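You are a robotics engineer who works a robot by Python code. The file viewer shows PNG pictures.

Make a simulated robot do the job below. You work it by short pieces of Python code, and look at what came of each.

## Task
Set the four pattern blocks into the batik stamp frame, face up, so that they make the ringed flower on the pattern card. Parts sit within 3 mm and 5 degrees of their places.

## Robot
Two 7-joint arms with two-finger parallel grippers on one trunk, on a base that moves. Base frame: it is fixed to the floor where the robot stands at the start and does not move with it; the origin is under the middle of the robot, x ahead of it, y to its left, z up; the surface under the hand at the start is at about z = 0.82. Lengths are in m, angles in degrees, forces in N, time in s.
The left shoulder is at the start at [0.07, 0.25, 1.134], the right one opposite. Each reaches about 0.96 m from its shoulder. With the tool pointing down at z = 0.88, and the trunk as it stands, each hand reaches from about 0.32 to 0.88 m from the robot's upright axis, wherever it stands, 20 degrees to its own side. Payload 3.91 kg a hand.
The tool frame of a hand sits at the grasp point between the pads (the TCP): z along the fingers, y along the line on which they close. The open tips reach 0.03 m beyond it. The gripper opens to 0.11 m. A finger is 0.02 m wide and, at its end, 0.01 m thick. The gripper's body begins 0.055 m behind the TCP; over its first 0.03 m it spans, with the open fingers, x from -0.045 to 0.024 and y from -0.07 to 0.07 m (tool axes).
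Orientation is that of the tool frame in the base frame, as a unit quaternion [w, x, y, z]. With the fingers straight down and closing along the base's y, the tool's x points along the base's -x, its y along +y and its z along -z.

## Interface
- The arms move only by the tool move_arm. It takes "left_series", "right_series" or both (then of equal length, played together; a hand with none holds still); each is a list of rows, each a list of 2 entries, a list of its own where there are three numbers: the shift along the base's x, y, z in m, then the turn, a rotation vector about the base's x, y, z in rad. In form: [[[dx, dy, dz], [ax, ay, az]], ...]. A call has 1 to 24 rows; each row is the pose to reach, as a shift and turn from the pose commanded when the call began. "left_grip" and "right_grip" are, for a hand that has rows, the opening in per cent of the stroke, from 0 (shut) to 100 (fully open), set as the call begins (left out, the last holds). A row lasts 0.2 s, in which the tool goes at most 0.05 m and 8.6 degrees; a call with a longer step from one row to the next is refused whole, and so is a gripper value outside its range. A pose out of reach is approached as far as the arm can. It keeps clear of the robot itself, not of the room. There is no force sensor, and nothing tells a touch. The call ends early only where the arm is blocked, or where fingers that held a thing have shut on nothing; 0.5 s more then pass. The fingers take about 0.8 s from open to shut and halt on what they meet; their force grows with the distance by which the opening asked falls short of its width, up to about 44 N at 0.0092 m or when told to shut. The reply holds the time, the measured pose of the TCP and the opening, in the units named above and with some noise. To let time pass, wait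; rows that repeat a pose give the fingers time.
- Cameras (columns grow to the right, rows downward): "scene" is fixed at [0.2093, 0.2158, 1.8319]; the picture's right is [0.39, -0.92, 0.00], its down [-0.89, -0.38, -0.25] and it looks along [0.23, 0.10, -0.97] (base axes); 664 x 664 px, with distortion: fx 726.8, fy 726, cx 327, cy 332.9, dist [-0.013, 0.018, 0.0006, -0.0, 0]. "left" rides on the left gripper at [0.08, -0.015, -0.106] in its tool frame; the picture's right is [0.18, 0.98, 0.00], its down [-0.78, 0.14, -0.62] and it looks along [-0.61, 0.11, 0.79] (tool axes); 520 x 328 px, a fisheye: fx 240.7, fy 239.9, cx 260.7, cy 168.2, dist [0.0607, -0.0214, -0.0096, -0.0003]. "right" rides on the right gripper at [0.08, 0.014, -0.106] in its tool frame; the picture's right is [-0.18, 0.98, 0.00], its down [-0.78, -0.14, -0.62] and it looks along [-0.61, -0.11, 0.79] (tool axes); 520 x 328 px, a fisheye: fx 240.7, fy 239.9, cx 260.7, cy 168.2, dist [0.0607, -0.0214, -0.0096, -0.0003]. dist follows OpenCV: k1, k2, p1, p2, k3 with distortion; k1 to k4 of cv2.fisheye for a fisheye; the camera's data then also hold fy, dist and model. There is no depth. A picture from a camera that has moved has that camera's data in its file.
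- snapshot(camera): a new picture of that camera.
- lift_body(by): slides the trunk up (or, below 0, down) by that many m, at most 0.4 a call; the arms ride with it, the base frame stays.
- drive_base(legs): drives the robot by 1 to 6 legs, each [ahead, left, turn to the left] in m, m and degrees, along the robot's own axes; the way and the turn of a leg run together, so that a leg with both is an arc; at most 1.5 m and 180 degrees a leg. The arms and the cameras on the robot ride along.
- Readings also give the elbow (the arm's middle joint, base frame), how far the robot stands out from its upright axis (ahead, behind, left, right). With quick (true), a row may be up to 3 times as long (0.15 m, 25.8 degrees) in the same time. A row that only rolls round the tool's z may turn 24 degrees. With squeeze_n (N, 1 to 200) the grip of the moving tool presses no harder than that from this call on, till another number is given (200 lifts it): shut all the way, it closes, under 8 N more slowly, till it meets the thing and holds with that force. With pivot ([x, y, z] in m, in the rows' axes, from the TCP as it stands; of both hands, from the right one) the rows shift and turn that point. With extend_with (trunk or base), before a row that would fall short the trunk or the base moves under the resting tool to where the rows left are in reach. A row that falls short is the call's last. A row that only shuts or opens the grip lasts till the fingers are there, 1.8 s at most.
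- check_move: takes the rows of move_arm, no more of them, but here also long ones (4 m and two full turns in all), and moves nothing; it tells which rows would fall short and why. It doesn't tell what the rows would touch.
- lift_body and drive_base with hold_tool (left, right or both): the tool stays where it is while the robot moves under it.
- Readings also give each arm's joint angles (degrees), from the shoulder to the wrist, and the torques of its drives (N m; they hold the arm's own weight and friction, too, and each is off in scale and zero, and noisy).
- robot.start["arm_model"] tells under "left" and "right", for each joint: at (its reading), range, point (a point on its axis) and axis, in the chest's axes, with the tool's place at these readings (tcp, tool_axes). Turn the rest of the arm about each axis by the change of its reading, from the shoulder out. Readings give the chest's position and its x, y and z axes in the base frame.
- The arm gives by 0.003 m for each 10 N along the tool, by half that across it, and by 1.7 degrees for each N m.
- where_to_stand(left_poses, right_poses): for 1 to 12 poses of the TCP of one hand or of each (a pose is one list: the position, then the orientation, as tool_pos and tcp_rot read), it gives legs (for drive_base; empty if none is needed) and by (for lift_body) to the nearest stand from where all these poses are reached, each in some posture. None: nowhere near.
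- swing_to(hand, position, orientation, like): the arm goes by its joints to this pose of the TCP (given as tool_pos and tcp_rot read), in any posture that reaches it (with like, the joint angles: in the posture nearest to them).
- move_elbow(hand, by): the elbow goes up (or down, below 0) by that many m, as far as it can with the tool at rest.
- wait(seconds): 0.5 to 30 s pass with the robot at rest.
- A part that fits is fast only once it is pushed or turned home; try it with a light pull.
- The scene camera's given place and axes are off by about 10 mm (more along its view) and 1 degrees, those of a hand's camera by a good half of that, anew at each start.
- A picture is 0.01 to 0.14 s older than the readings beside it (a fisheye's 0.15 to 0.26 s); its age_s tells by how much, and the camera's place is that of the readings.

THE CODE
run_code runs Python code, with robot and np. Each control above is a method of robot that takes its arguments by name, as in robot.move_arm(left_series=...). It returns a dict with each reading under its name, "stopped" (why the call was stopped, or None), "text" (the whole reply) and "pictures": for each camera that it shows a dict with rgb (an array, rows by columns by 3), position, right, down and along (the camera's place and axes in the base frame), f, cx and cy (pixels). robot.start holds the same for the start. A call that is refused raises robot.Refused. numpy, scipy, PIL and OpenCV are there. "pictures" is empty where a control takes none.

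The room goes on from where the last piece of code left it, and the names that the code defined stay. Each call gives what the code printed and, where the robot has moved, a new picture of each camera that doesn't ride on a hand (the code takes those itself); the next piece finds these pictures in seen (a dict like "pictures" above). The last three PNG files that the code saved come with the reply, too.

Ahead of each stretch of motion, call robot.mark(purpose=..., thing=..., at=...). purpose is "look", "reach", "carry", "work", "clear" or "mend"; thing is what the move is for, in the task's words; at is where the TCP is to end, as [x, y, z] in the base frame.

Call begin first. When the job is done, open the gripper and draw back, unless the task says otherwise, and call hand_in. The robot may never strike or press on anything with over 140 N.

Request:
begin()

```text
The code runs in /workdir/runs/start0.
time_s: 0.0
left_tool_pos: [0.3365, 0.5155, 1.205]
left_tcp_rot: [-0.001, -0.001, 1.0, -0.001]
left_grip_width: 0.1103
left_joint angles: [31.9, 120.3, -9.3, 113.6, 124.3, -101.3, 16.0]
left_joint torques: [3.24, 17.17, 6.81, -3.57, -0.11, -0.16, 0.11]
left_elbow: [-0.0191, 0.5975, 1.312]
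right_tool_pos: [0.5731, 0.0733, 1.1159]
right_tcp_rot: [0.0, 0.0, 1.0, 0.0]
right_grip_width: 0.1099
right_joint angles: [96.6, 4.6, -72.1, 79.2, -86.9, 109.1, -103.8]
right_joint torques: [24.98, 1.61, 6.4, -1.16, -0.06, -0.03, 0.12]
right_elbow: [0.4659, -0.2624, 1.1874]
trunk travel left (down, up): [-0.569, 0.371]
robot x, y, heading: [-0.0034, 0.0032, -0.1]
stands out: [0.621, 0.29, 0.68, 0.336]
chest position: [0.0037, 0.0017, 1.1335]
chest axes: [[1.0, 0.0, -0.0029], [0.0, 1.0, -0.002], [0.0029, 0.002, 1.0]]
at 0 s; pictures: scene
```

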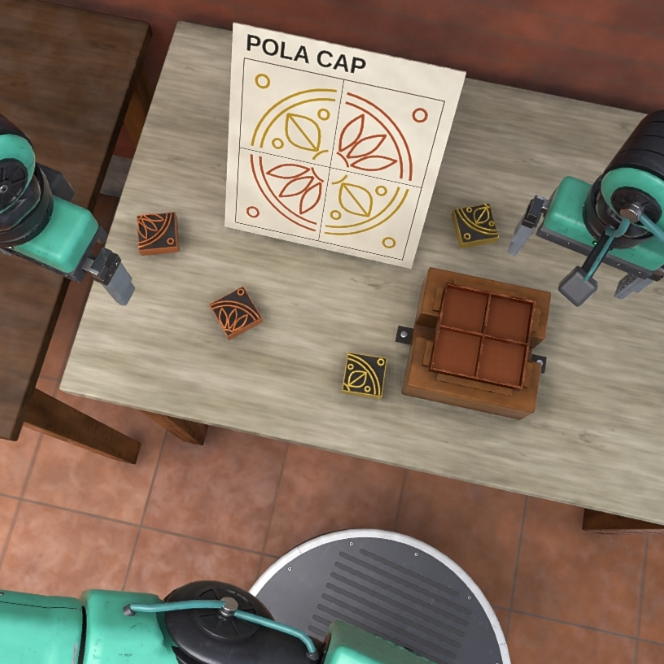

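```python
import cv2, json
from PIL import Image
print(robot.start.keys())
sc = robot.start['pictures']['scene']
print({k:v for k,v in sc.items() if k!='rgb'})
print(robot.start['arm_model'])
def save(a,name): Image.fromarray(a).save(name)
def crop(a,x0,y0,x1,y1,s):
    return cv2.resize(a[y0:y1,x0:x1],None,fx=s,fy=s,interpolation=cv2.INTER_CUBIC)
save(crop(sc['rgb'],110,10,570,430,3),'a.png')
L=robot.snapshot(camera='left');R=robot.snapshot(camera='right')
print(L['text'])
print({k:v for k,v in L['pictures']['left'].items() if k!='rgb'})
save(crop(L['pictures']['left']['rgb'],0,0,520,328,2),'b.png')
save(crop(R['pictures']['right']['rgb'],0,0,520,328,2),'c.png')
```

```text
dict_keys(['stopped', 'text', 'time_s', 'left_tool_pos', 'left_tcp_rot', 'left_grip_width', 'left_joint angles', 'left_joint torques', 'left_elbow', 'right_tool_pos', 'right_tcp_rot', 'right_grip_width', 'right_joint angles', 'right_joint torques', 'right_elbow', 'trunk travel left (down, up)', 'robot x, y, heading', 'stands out', 'chest position', 'chest axes', 'pictures', 'arm_model'])
{'position': array([0.2093, 0.2158, 1.8319]), 'right': array([ 0.393 , -0.9195,  0.    ]), 'down': array([-0.8897, -0.3803, -0.2528]), 'along': array([ 0.2324,  0.0993, -0.9675]), 'f': 726.8, 'cx': 327.0, 'cy': 332.9, 'fy': 726.0, 'dist': array([-0.013 ,  0.018 ,  0.0006, -0.    ,  0.    ]), 'model': 'radial', 'age_s': 0.046}
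{'left': {'at': [31.86, 120.3, -9.25, 113.58, 124.32, -101.33, 16.03], 'range': [[-66.0, 170.0], [-23.0, 147.0], [-147.0, 147.0], [2.0, 144.0], [-164.0, 164.0], [-115.0, 115.0], [-172.0, 172.0]], 'point': [[0.0667, 0.1722, 0.0009], [0.0667, 0.2478, 0.001], [0.0346, 0.3513, 0.0526], [-0.0222, 0.5944, 0.1809], [0.0917, 0.5787, 0.2157], [0.3285, 0.5104, 0.2661], [0.3288, 0.5106, 0.2111]], 'axis': [[0.0, -1.0, -0.002], [0.8478, -0.001, 0.5303], [0.2676, -0.8625, -0.4295], [0.3156, 0.4996, -0.8067], [-0.9414, 0.2714, -0.2002], [-0.2761, -0.9611, -0.0042], [-0.0049, -0.003, 1.0]], 'slides': [False, False, False, False, False, False, False], 'tcp': [0.3295, 0.511, 0.0761], 'tool_axes': [[-1.0, 0.0001, -0.0049], [0.0001, 1.0, 0.003], [0.0049, 0.003, -1.0]]}, 'right': {'at': [96.58, 4.57, -72.15, 79.18, -86.86, 109.14, -103.83], 'range': [[-66.0, 170.0], [-23.0, 147.0], [-147.0, 147.0], [2.0, 144.0], [-164.0, 164.0], [-115.0, 115.0], [-172.0, 172.0]], 'point': [[0.0667, -0.1766, 0.0002], [0.0667, -0.2522, 0.0], [0.1855, -0.2618, 0.0141], [0.4634, -0.2652, 0.0531], [0.5093, -0.1618, 0.0935], [0.5658, 0.0687, 0.1769], [0.566, 0.0689, 0.1219]], 'axis': [[0.0, -1.0, -0.002], [0.1174, 0.002, -0.9931], [0.9899, -0.0799, 0.1169], [-0.136, -0.3075, 0.9418], [0.2244, 0.9163, 0.3316], [-0.971, 0.2392, -0.004], [0.0048, 0.0029, -1.0]], 'slides': [False, False, False, False, False, False, False], 'tcp': [0.5667, 0.0693, -0.0131], 'tool_axes': [[-1.0, 0.0001, -0.0048], [0.0001, 1.0, 0.0029], [0.0048, 0.0029, -1.0]]}}
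taken
{'position': array([0.2567, 0.5014, 1.3111]), 'right': array([-1.766e-01,  9.843e-01,  4.000e-04]), 'down': array([0.7767, 0.1391, 0.6143]), 'along': array([ 0.6046,  0.1088, -0.7891]), 'f': 240.7, 'cx': 260.7, 'cy': 168.2, 'fy': 239.9, 'dist': array([ 0.0607, -0.0214, -0.0096, -0.0003]), 'model': 'fisheye', 'age_s': 0.185}
at 0 s; pictures: a.png, b.png, c.png
```

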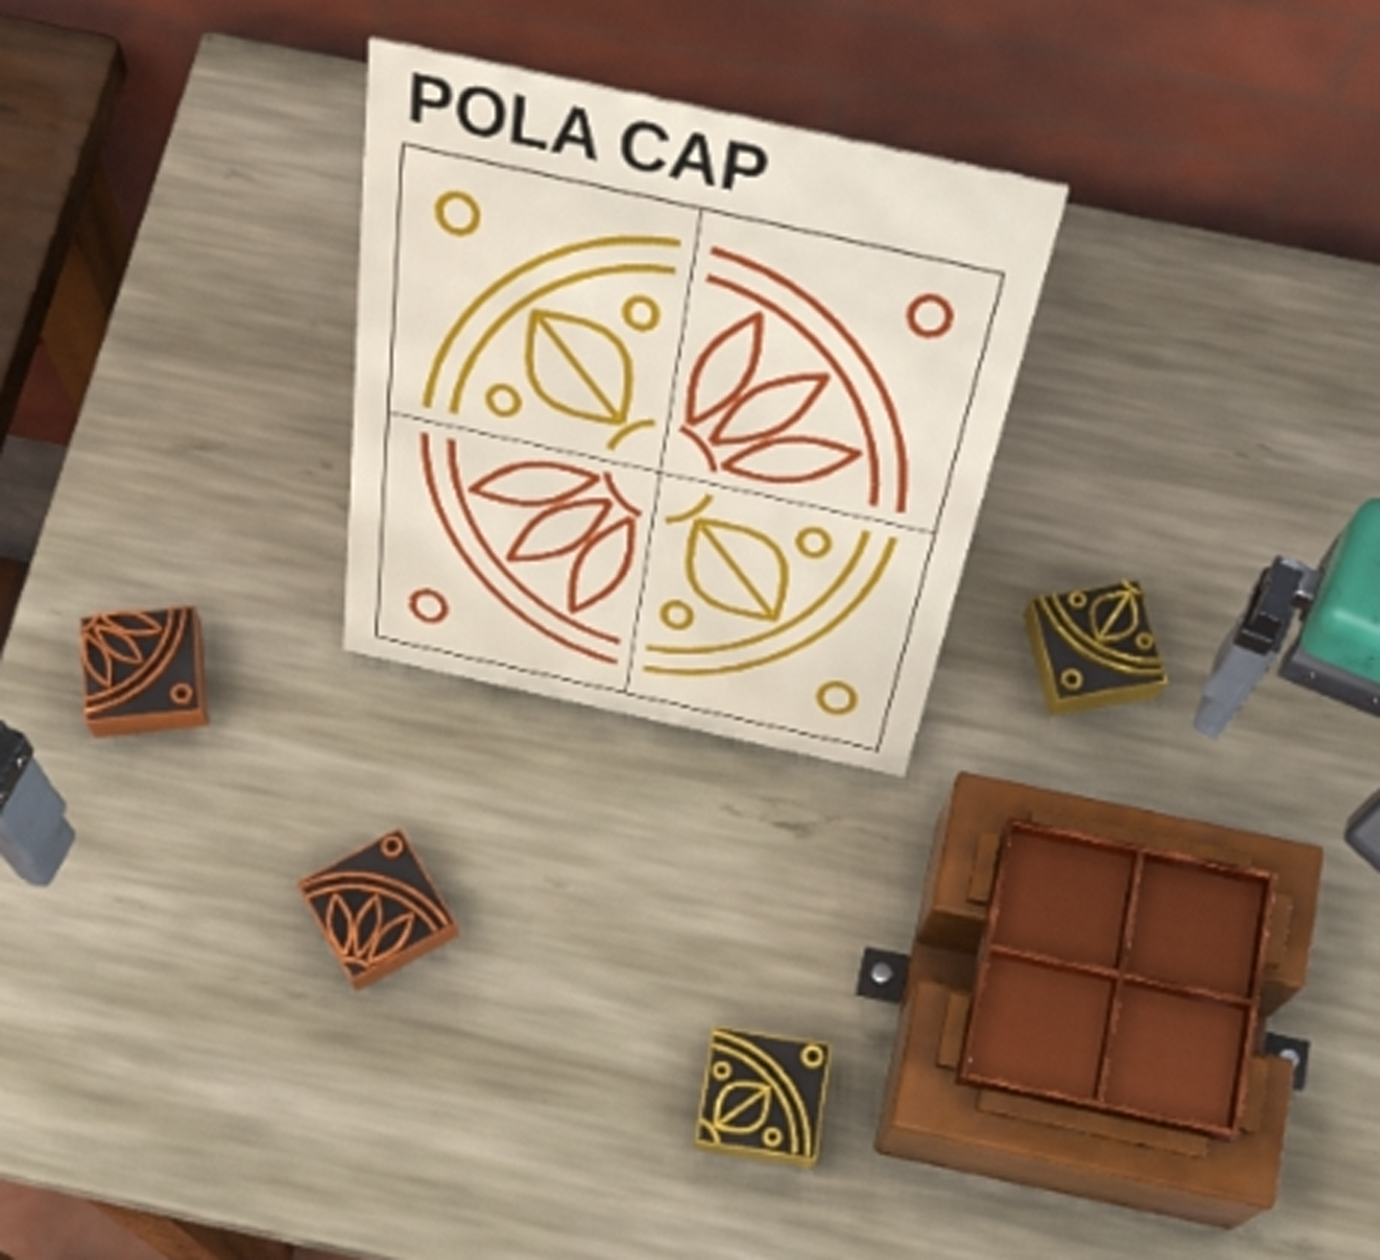

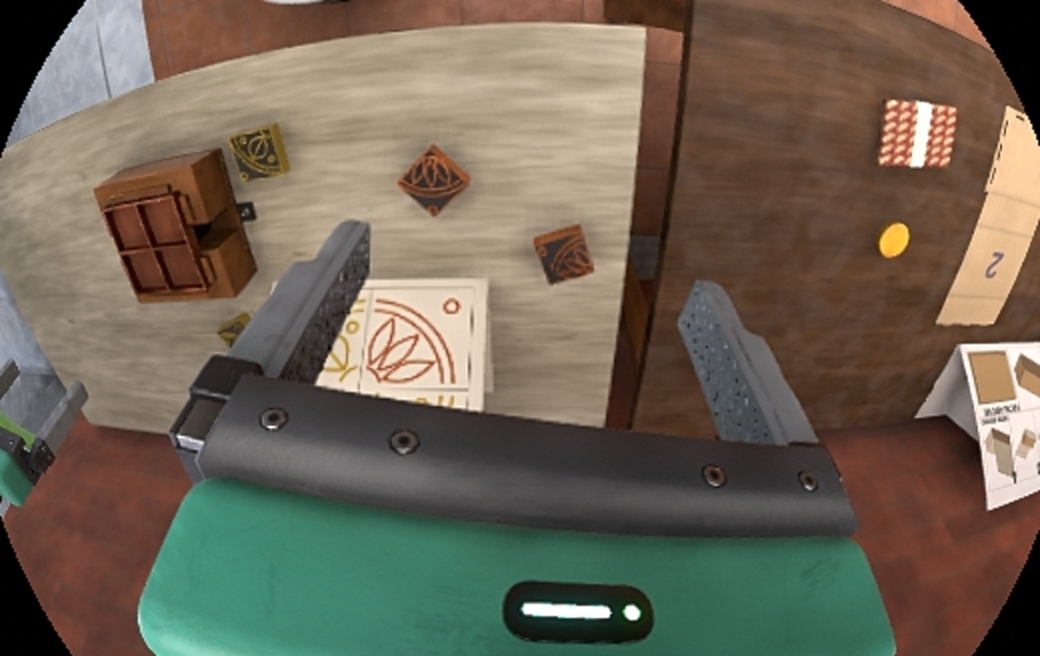

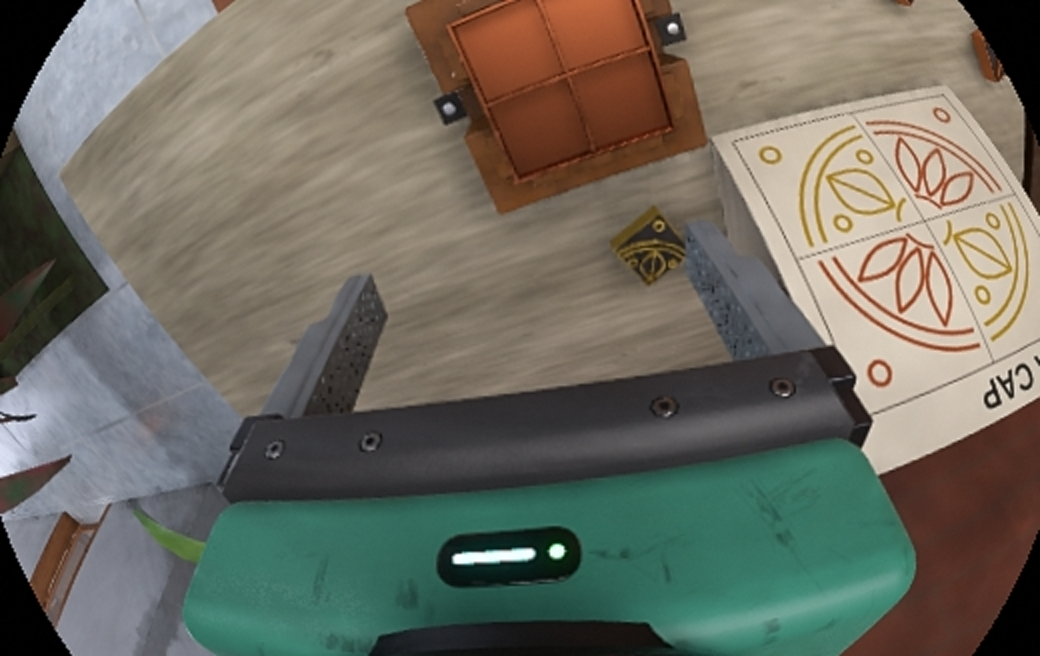

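```python
from scipy.spatial.transform import Rotation as Rot
def avg(cam,n=8):
    ps=[robot.snapshot(camera=cam) for _ in range(n)]
    p=dict(ps[-1]['pictures'][cam])
    p['rgb']=np.mean([q['pictures'][cam]['rgb'].astype(float) for q in ps],0).round().astype(np.uint8)
    for k in ['position','right','down','along']:
        p[k]=np.mean([q['pictures'][cam][k] for q in ps],0)
    p['last']={k:v for k,v in ps[-1].items() if k!='pictures'}
    return p
S0=avg('scene');L0=avg('left');R0=avg('right')
print(S0['last'])
print({k:v for k,v in R0.items() if k!='rgb'})
def gridcrop(a,x0,y0,x1,y1,s,step=10,pts=None):
    im=cv2.resize(a[y0:y1,x0:x1],None,fx=s,fy=s,interpolation=cv2.INTER_CUBIC).copy()
    for x in range((x0//step+1)*step,x1,step):
        X=int((x-x0+0.5)*s)
        cv2.line(im,(X,0),(X,8),(0,255,255),1); cv2.putText(im,str(x),(X-12,20),0,0.4,(0,255,255),1)
        for y in range((y0//step+1)*step,y1,step):
            Y=int((y-y0+0.5)*s); cv2.circle(im,(X,Y),1,(0,255,255),-1)
    for y in range((y0//step+1)*step,y1,step):
        Y=int((y-y0+0.5)*s)
        cv2.line(im,(0,Y),(8,Y),(0,255,255),1); cv2.putText(im,str(y),(10,Y+4),0,0.4,(0,255,255),1)
    if pts is not None:
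        for p in pts:
            cv2.circle(im,(int((p[0]-x0+0.5)*s),int((p[1]-y0+0.5)*s)),2,(0,255,0),-1)
    return im
save(gridcrop(S0['rgb'],385,255,565,430,6),'a.png')
save(gridcrop(L0['rgb'],35,50,165,185,8),'b.png')
save(gridcrop(R0['rgb'],190,0,370,150,6),'c.png')
```

```text
{'stopped': None, 'text': 'taken', 'taken': ''}
{'position': array([0.4946, 0.0879, 1.2221]), 'right': array([ 0.1782,  0.984 , -0.0015]), 'down': array([ 0.7758, -0.1396,  0.6153]), 'along': array([ 0.6053, -0.1109, -0.7883]), 'f': 240.7, 'cx': 260.7, 'cy': 168.2, 'fy': 239.9, 'dist': array([ 0.0607, -0.0214, -0.0096, -0.0003]), 'model': 'fisheye', 'age_s': 0.225, 'last': {'stopped': None, 'text': 'taken', 'taken': ''}}
at 0 s; pictures: a.png, b.png, c.png
```

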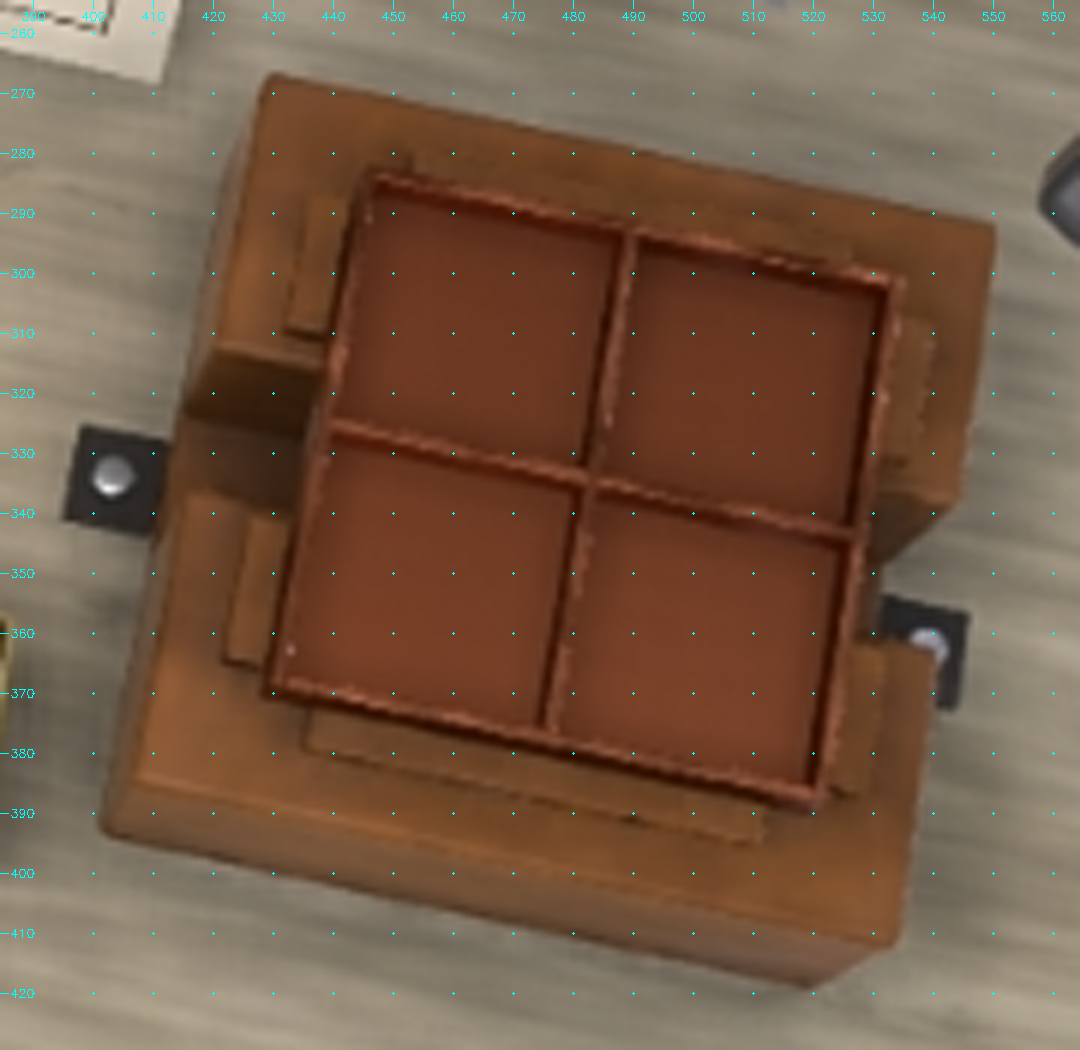

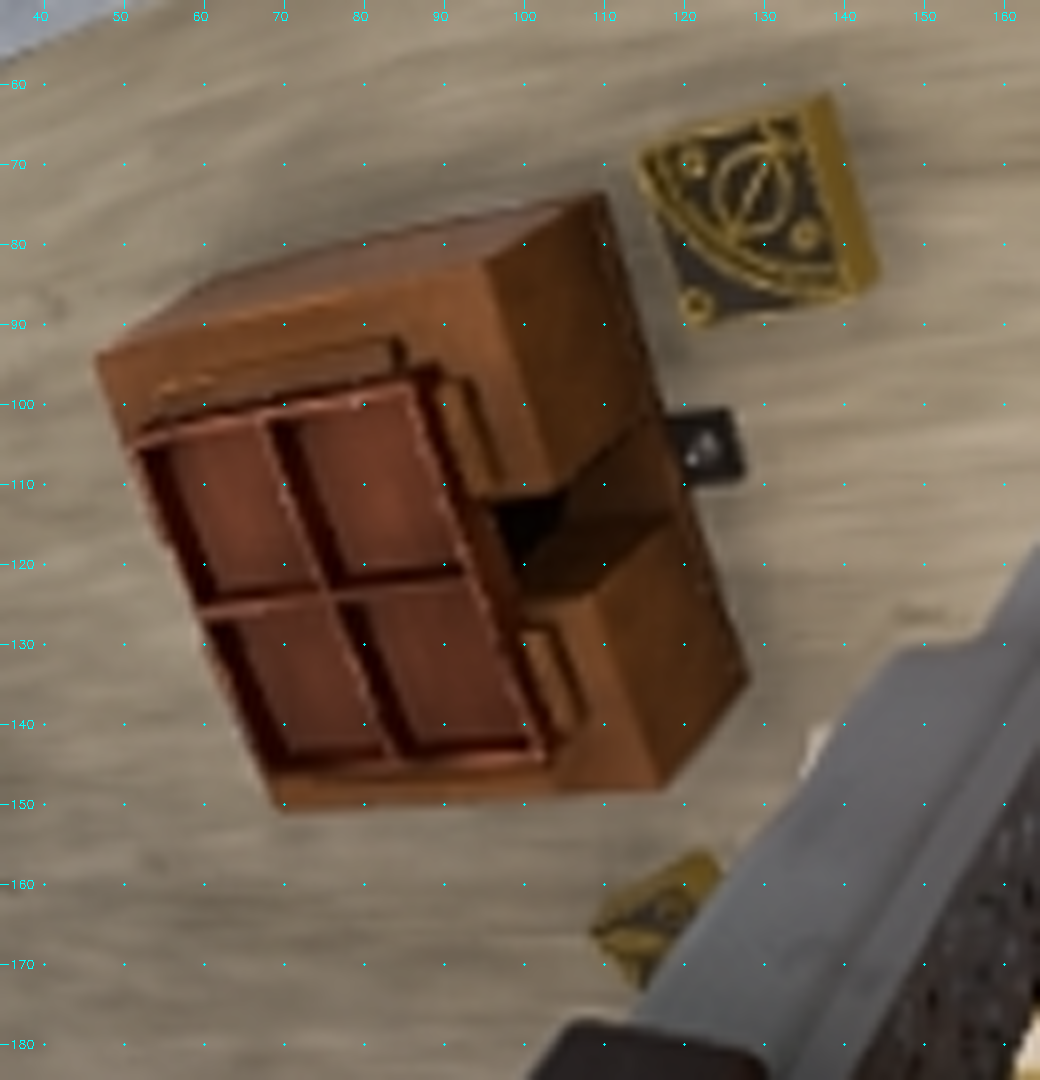

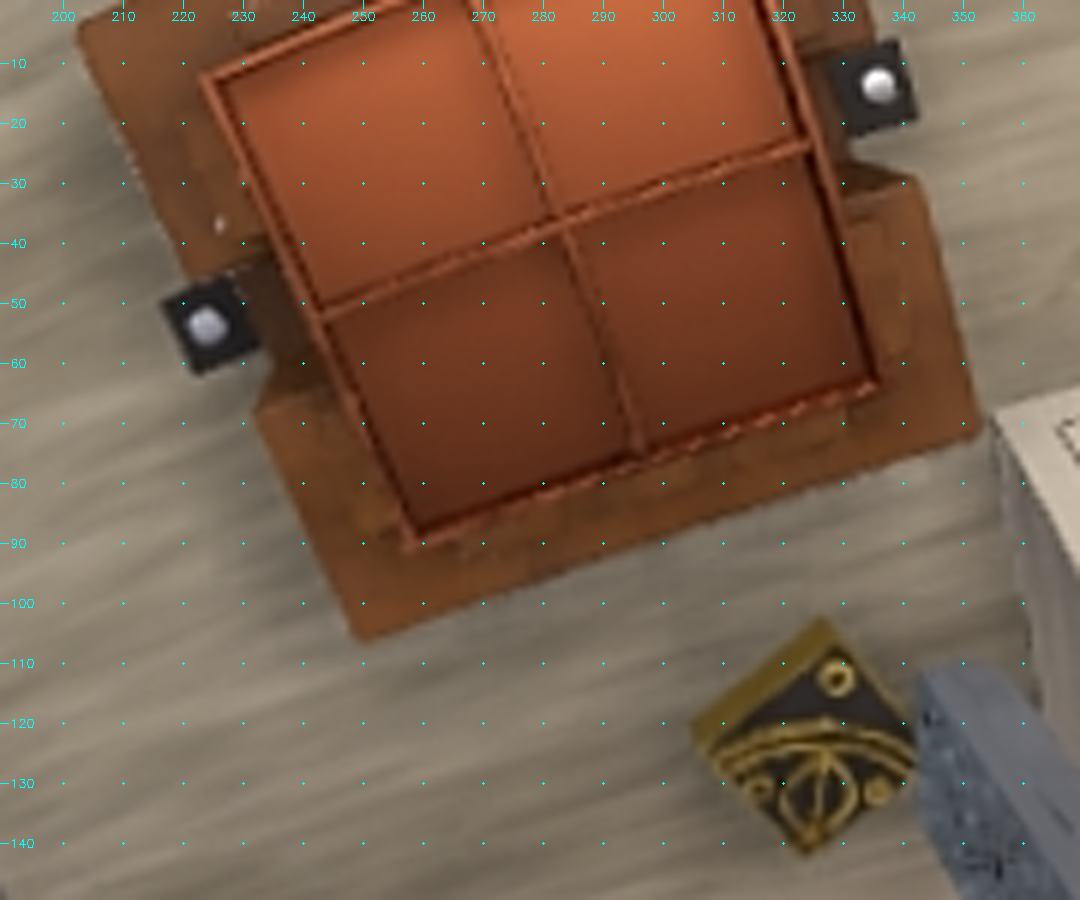

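```python
def tile(ims,n=2):
    rows=[np.hstack(ims[i:i+n]) for i in range(0,len(ims),n)]
    return np.vstack(rows)
def cc(a,x,y,h,s,**k): return gridcrop(a,x-h,y-h,x+h,y+h,s,**k)
save(tile([cc(S0['rgb'],158,233,32,10),cc(S0['rgb'],236,313,32,10),cc(S0['rgb'],364,376,32,10),cc(S0['rgb'],476,225,32,10)]),'a.png')
save(tile([cc(L0['rgb'],282,127,25,12),cc(L0['rgb'],217,90,25,12),cc(L0['rgb'],129,76,25,12),cc(R0['rgb'],325,123,25,12)]),'b.png')
save(gridcrop(R0['rgb'],340,20,520,250,5),'c.png')
```

```text
at 0 s; pictures: a.png, b.png, c.png
```

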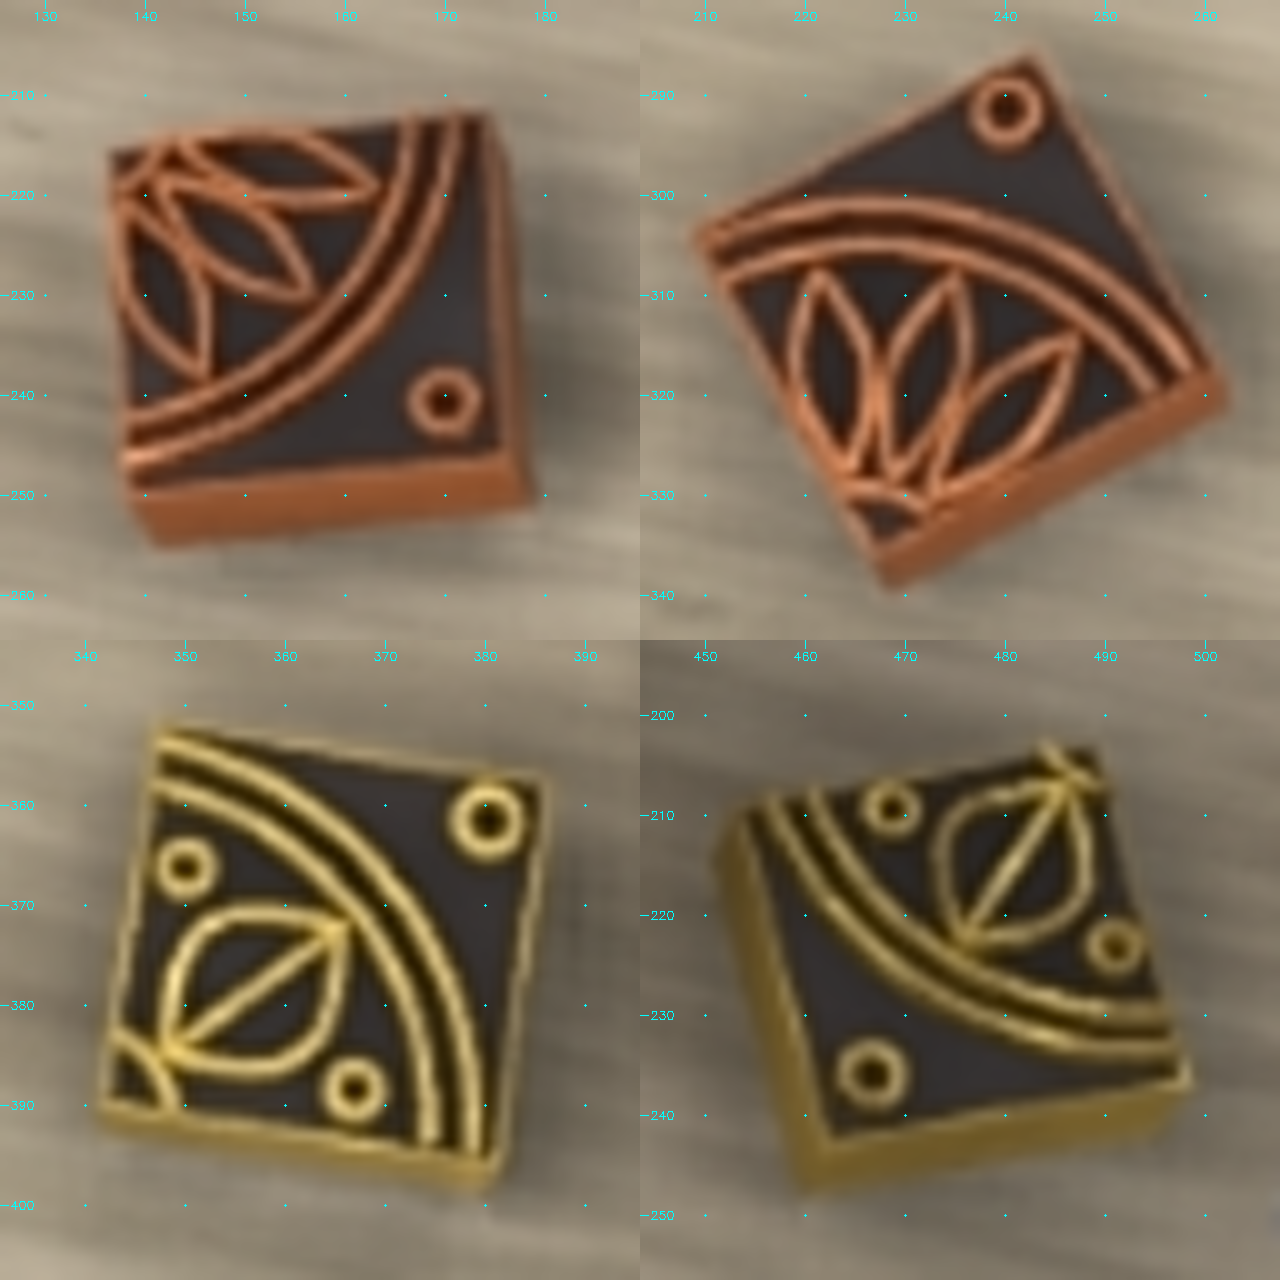

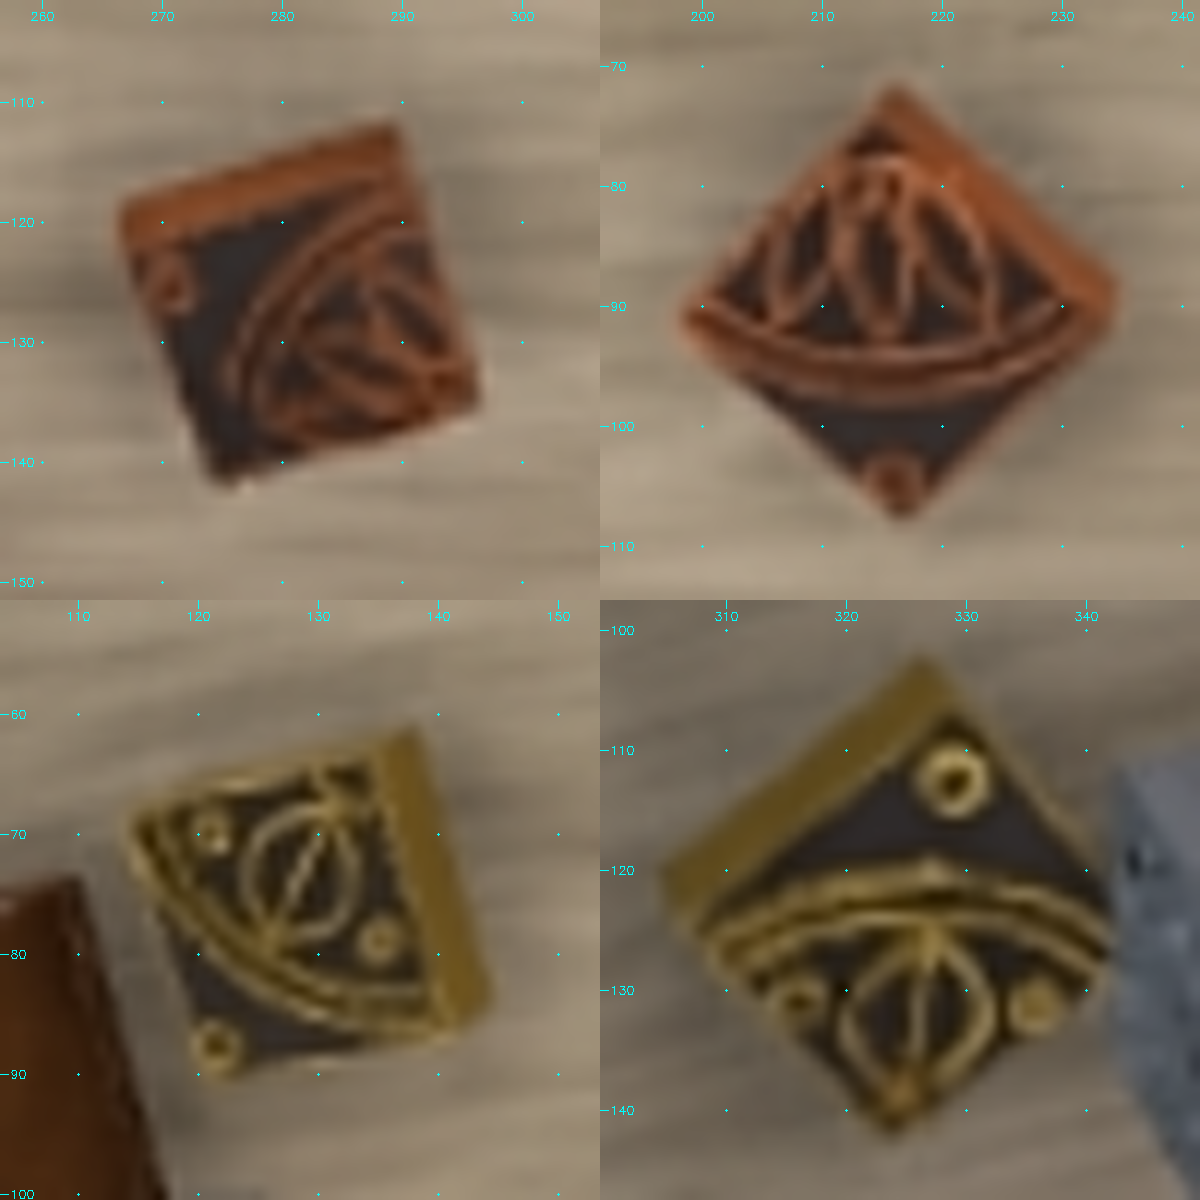

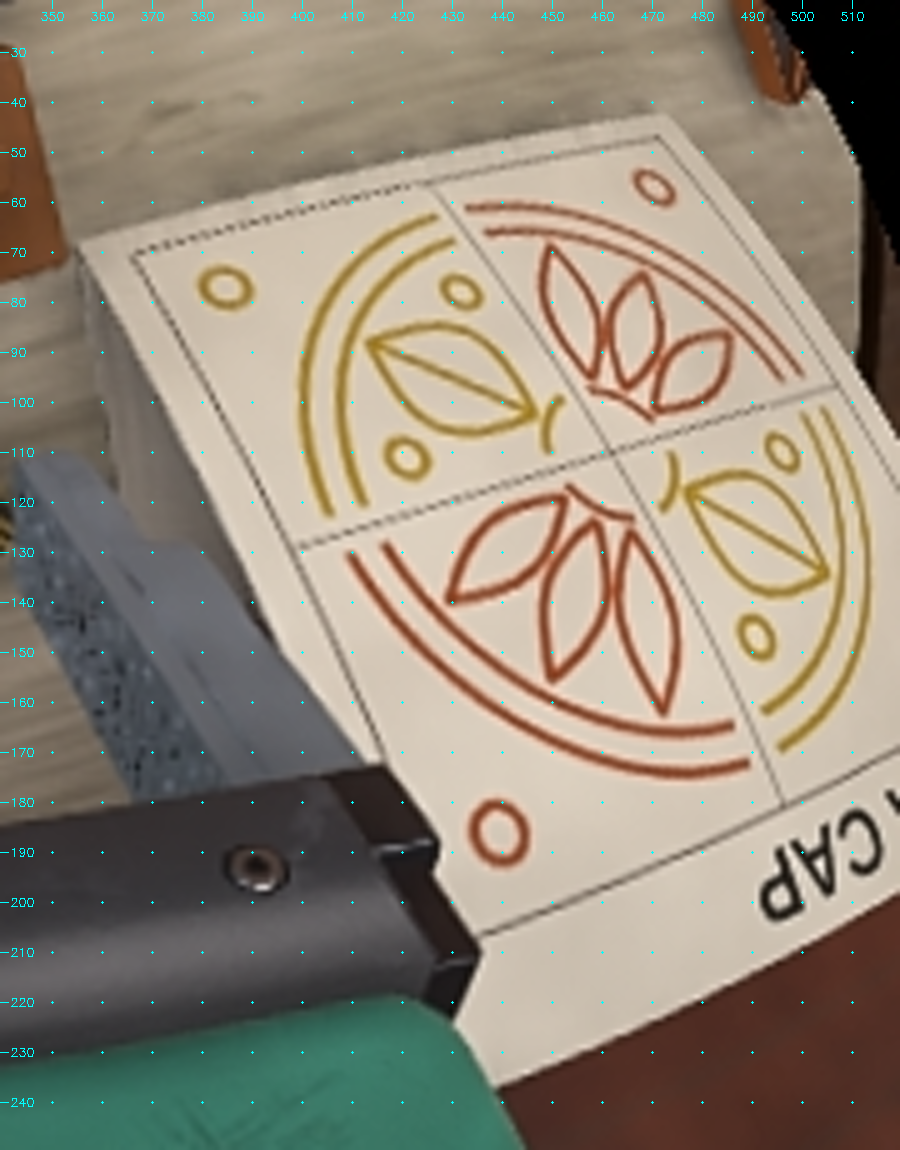

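```python
from scipy.optimize import least_squares
def camRT(p,d=None):
    Rm=np.array([p['right'],p['down'],p['along']]).T
    u,s,vt=np.linalg.svd(Rm); Rm=u@vt
    t=np.array(p['position'],float)
    if d is not None:
        t=t+Rm@d[:3]; Rm=Rm@Rot.from_rotvec(d[3:6]).as_matrix()
    return Rm,t
def proj(p,X,d=None):
    Rm,t=camRT(p,d); X=np.atleast_2d(X); c=(X-t)@Rm
    k=p['dist']
    if p['model']=='fisheye':
        r=np.hypot(c[:,0],c[:,1]); th=np.arctan2(r,c[:,2])
        td=th*(1+k[0]*th**2+k[1]*th**4+k[2]*th**6+k[3]*th**8)
        x=c[:,0]*td/np.maximum(r,1e-12); y=c[:,1]*td/np.maximum(r,1e-12)
    else:
        a=c[:,0]/c[:,2]; b=c[:,1]/c[:,2]; r2=a*a+b*b
        g=1+k[0]*r2+k[1]*r2**2+k[4]*r2**3
        x=a*g+2*k[2]*a*b+k[3]*(r2+2*a*a); y=b*g+k[2]*(r2+2*b*b)+2*k[3]*a*b
    return np.c_[p['f']*x+p['cx'],p['fy']*y+p['cy']]
def ray(p,uv,d=None):
    Rm,t=camRT(p,d); K=np.array([[p['f'],0,p['cx']],[0,p['fy'],p['cy']],[0,0,1]])
    uv=np.array(uv,float).reshape(-1,1,2)
    n=cv2.fisheye.undistortPoints(uv,K,np.array(p['dist'])) if p['model']=='fisheye' else cv2.undistortPoints(uv,K,np.array(p['dist']))
    v=np.c_[n.reshape(-1,2),np.ones(len(uv))]@Rm.T
    return t,v/np.linalg.norm(v,axis=1)[:,None]
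def onz(p,uv,z,d=None):
    t,v=ray(p,uv,d); return t+v*((z-t[2])/v[:,2])[:,None]
views={'S0':(S0,'scene'),'L0':(L0,'left'),'R0':(R0,'right')}
obs={
'Ar':{'S0':(169.9,240.7),'L0':(270.5,125.3)},
'Br':{'S0':(240.0,291.6),'L0':(216.0,104.9)},
'Cr':{'S0':(380.3,361.5),'L0':(121.5,87.6)},
'Cs1':{'S0':(350.1,366.3),'L0':(135.2,78.8)},
'Cs2':{'S0':(367,388.4),'L0':(121,69.8)},
'Dr':{'S0':(466.7,235.9),'R0':(329,112.7)},
'Ds1':{'S0':(468.6,209.4),'R0':(335.7,131.4)},
'Ds2':{'S0':(491,222.9),'R0':(315.9,130.8)},
'Fc':{'S0':(483,335.5),'L0':(75.3,124),'R0':(283,36.7)},
'Ffl':{'S0':(446.5,284),'L0':(102,144),'R0':(335.5,63.8)},
'Ffr':{'S0':(534,301.5),'L0':(68,146),'R0':(257.5,90)},
'Fnl':{'S0':(431,368.3),'L0':(85.5,98)},
'Fnr':{'S0':(521,387.3),'L0':(51,105.3),'R0':(224,12.5)},
'b1':{'S0':(403.3,333.7),'L0':(122.2,105.3),'R0':(336,13.7)},
'b2':{'S0':(539,362.3),'R0':(224,53.7)},
'kBR':{'S0':(388.7,242),'R0':(384.6,77.2)},
'kBL':{'S0':(252.3,211.7),'R0':(470.3,57),'L0':(225.5,152.7)},
'kTR':{'S0':(419.3,115),'R0':(439.4,186)},
'kC':{'S0':(330,167),'R0':(461.7,110)},
'kcBR':{'S0':(411.3,268.3),'R0':(354.8,68.3)},
'kcBL':{'S0':(224.3,226),'R0':(472.5,42.3),'L0':(243.3,139)},
'wFR':{'S0':(550.5,292.3),'R0':(249.3,107),'L0':(69,151.3)},
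'wFL':{'S0':(429,266.3),'R0':(353,72.3),'L0':(117.3,148.3)},
'wNLb':{'S0':(401,393),'L0':(110,73.3)},
}
cams=['scene','left','right']
def tri(o,D=None):
    A=np.zeros((3,3));b=np.zeros(3)
    for v,uv in o.items():
        t,r=ray(views[v][0],uv,None if D is None else D[views[v][1]]); r=r[0]; M=np.eye(3)-np.outer(r,r); A+=M;b+=M@t
    return np.linalg.solve(A,b)
names=list(obs)
X0=np.array([tri(obs[n]) for n in names])
sig={'scene':np.r_[.007,.007,.012,[np.radians(.7)]*3],'left':np.r_[.004,.004,.006,[np.radians(.4)]*3],'right':np.r_[.004,.004,.006,[np.radians(.4)]*3]}
def res(x):
    D={c:x[6*i:6*i+6] for i,c in enumerate(cams)}; X=x[18:].reshape(-1,3); r=[]
    for c in cams: r+=list(D[c]/sig[c])
    for n,P in zip(names,X):
        for v,uv in obs[n].items(): r+=list((proj(views[v][0],P,D[views[v][1]])[0]-uv)/0.4)
    return np.array(r)
s=least_squares(res,np.r_[np.zeros(18),X0.ravel()],x_scale=0.01)
D={c:s.x[6*i:6*i+6] for i,c in enumerate(cams)}
np.set_printoptions(precision=4,suppress=True,linewidth=150)
print(D,s.cost)
P={n:p for n,p in zip(names,s.x[18:].reshape(-1,3))}
for n,p0 in zip(names,X0): print(n,p0,P[n],[np.round(proj(views[v][0],P[n],D[views[v][1]])[0]-uv,1) for v,uv in obs[n].items()])
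```

```text
{'scene': array([ 0.0002,  0.0005,  0.0135,  0.0113,  0.0174, -0.009 ]), 'left': array([ 0.0022, -0.0002,  0.001 , -0.006 ,  0.0004, -0.0025]), 'right': array([-0.0022,  0.0015, -0.0028,  0.0141,  0.0016,  0.004 ])} 17.538737061431522
Ar [0.4673 0.5595 0.8999] [0.5025 0.5702 0.8337] [array([0., 0.]), array([0., 0.])]
Br [0.447  0.4477 0.8805] [0.4739 0.4449 0.831 ] [array([-0. , -0.2]), array([-0.1, -0.3])]
Cr [0.4402 0.234  0.8537] [0.4599 0.222  0.8275] [array([-0. ,  0.1]), array([0. , 0.2])]
Cs1 [0.4174 0.2696 0.8552] [0.4369 0.2581 0.8262] [array([-0. ,  0.1]), array([0. , 0.2])]
Cs2 [0.399  0.2365 0.8543] [0.417  0.2244 0.8281] [array([-0. ,  0.1]), array([0. , 0.1])]
Dr [0.6935 0.1843 0.8011] [0.6865 0.1772 0.8296] [array([ 0. , -0.1]), array([-0. , -0.1])]
Ds1 [0.7273 0.1949 0.8179] [0.7282 0.1894 0.8286] [array([ 0.1, -0.1]), array([ 0. , -0.2])]
Ds2 [0.7177 0.1558 0.822 ] [0.7221 0.1512 0.8266] [array([ 0. , -0.1]), array([ 0. , -0.1])]
Fc [0.5299 0.1121 0.8817] [0.5354 0.1092 0.8823] [array([-0.1, -0.4]), array([-0. , -0.2]), array([-0.2, -0.2])]
Ffl [0.5775 0.1821 0.883 ] [0.5837 0.1794 0.8821] [array([ 0.4, -0. ]), array([ 0.3, -0.1]), array([ 0.2, -0.2])]
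Ffr [0.5994 0.0654 0.8848] [0.6076 0.0612 0.8814] [array([-0.1,  0.6]), array([0. , 0.3]), array([0.2, 0.5])]
Fnl [0.4477 0.169  0.9011] [0.465  0.1568 0.8826] [array([ 0. , -0.2]), array([-0.1, -0.4])]
Fnr [0.4836 0.0412 0.8799] [0.4884 0.0388 0.8831] [array([-0.1, -0.1]), array([-0.4, -0.5]), array([0. , 0.2])]
b1 [0.5111 0.2098 0.8034] [0.5162 0.2072 0.8073] [array([-0.1,  0.3]), array([0.1, 0.6]), array([-0.1, -0. ])]
b2 [ 0.588  -0.0131  0.642 ] [0.5545 0.0131 0.8107] [array([-0., -0.]), array([-0.,  0.])]
kBR [0.6337 0.2927 0.8041] [0.6257 0.278  0.8417] [array([-0.,  0.]), array([0., 0.])]
kBL [0.5864 0.4829 0.8358] [0.5894 0.4785 0.841 ] [array([-0.1,  0. ]), array([-0. ,  0.1]), array([-0.1, -0. ])]
kTR [0.7226 0.3018 1.0124] [0.7246 0.2962 1.018 ] [array([-0.2,  0.2]), array([-0.1,  0.3])]
kC [0.6606 0.4003 0.9117] [0.6568 0.3863 0.9305] [array([-0.1,  0.2]), array([-0. ,  0.2])]
kcBR [0.6258 0.2481 0.7577] [0.6141 0.2338 0.8104] [array([ 0. , -0.2]), array([-0.1, -0.2])]
kcBL [0.5619 0.5216 0.8004] [0.5643 0.5159 0.8078] [array([-0. , -0.1]), array([0., 0.]), array([-0.1, -0.1])]
wFR [0.6283 0.047  0.8706] [0.6379 0.0417 0.8646] [array([ 0.1, -0.1]), array([ 0. , -0.2]), array([-0. , -0.1])]
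wFL [0.5977 0.2133 0.8668] [0.6041 0.2108 0.8663] [array([0.1, 0.1]), array([-0. , -0.2]), array([0.3, 0.5])]
wNLb [0.4171 0.1908 0.827 ] [0.4357 0.1777 0.8017] [array([-0.,  0.]), array([0. , 0.1])]
at 0 s; pictures: none, as the robot has not moved
```

```python
def Rq(q): return Rot.from_quat([q[1],q[2],q[3],q[0]]).as_matrix()
st=robot.start
def fingerpts(pos,q,w):
    pts=[[x,sy*(w/2+t),z] for sy in(-1,1) for x in(-.01,.01) for t,z in((0,.03),(.01,.03),(0,0),(0,-.02))]
    return np.array(pos)+np.array(pts)@Rq(q).T
fl=proj(L0,fingerpts(st['left_tool_pos'],st['left_tcp_rot'],.11),D['left'])
fr=proj(R0,fingerpts(st['right_tool_pos'],st['right_tcp_rot'],.11),D['right'])
save(tile([gridcrop(L0['rgb'],110,100,210,200,7,pts=fl),gridcrop(L0['rgb'],320,130,420,230,7,pts=fl),gridcrop(R0['rgb'],115,120,215,220,7,pts=fr),gridcrop(R0['rgb'],325,95,425,195,7,pts=fr)]),'a.png')
save(gridcrop(S0['rgb'],490,90,664,320,5),'b.png')
save(gridcrop(S0['rgb'],0,100,150,320,5),'c.png')
cor={'A':[(136.2,215.3),(174.6,211.3),(176.6,246.2),(138,250)],'B':[(208.5,304),(243.3,285.5),(261.3,317.7),(227,336.3)],'C':[(346.7,351.8),(386.7,357.3),(381.3,395.7),(341.3,390.2)],'D':[(452.8,209.3),(489.3,202.8),(499,236.8),(462,243.3)]}
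for n,c in cor.items():
    X=onz(S0,c,0.825,D['scene']); e=np.roll(X,-1,0)-X
    r=P[n+'r']-X.mean(0)
    print(n,X.mean(0),np.linalg.norm(e,axis=1),np.degrees(np.arctan2(e[:,1],e[:,0]))%90,np.degrees(np.arctan2(r[1],r[0])))
```

```text
A [0.5114 0.5987 0.825 ] [0.0566 0.0558 0.0561 0.0553] [30.3506 29.5785 29.8588 30.0898] -107.3903187592921
B [0.4463 0.4403 0.825 ] [0.0564 0.0553 0.0552 0.0554] [53.452  52.6553 53.5024 53.9091] 9.408071500929433
C [0.4355 0.2363 0.825 ] [0.0568 0.0555 0.056  0.0555] [15.5855 14.375  15.6358 15.2128] -30.44156760341724
D [0.7136 0.1719 0.825 ] [0.0566 0.056  0.0566 0.0556] [34.7713 34.8627 34.4132 34.8793] 168.87226551896637
at 0 s; pictures: a.png, b.png, c.png
```

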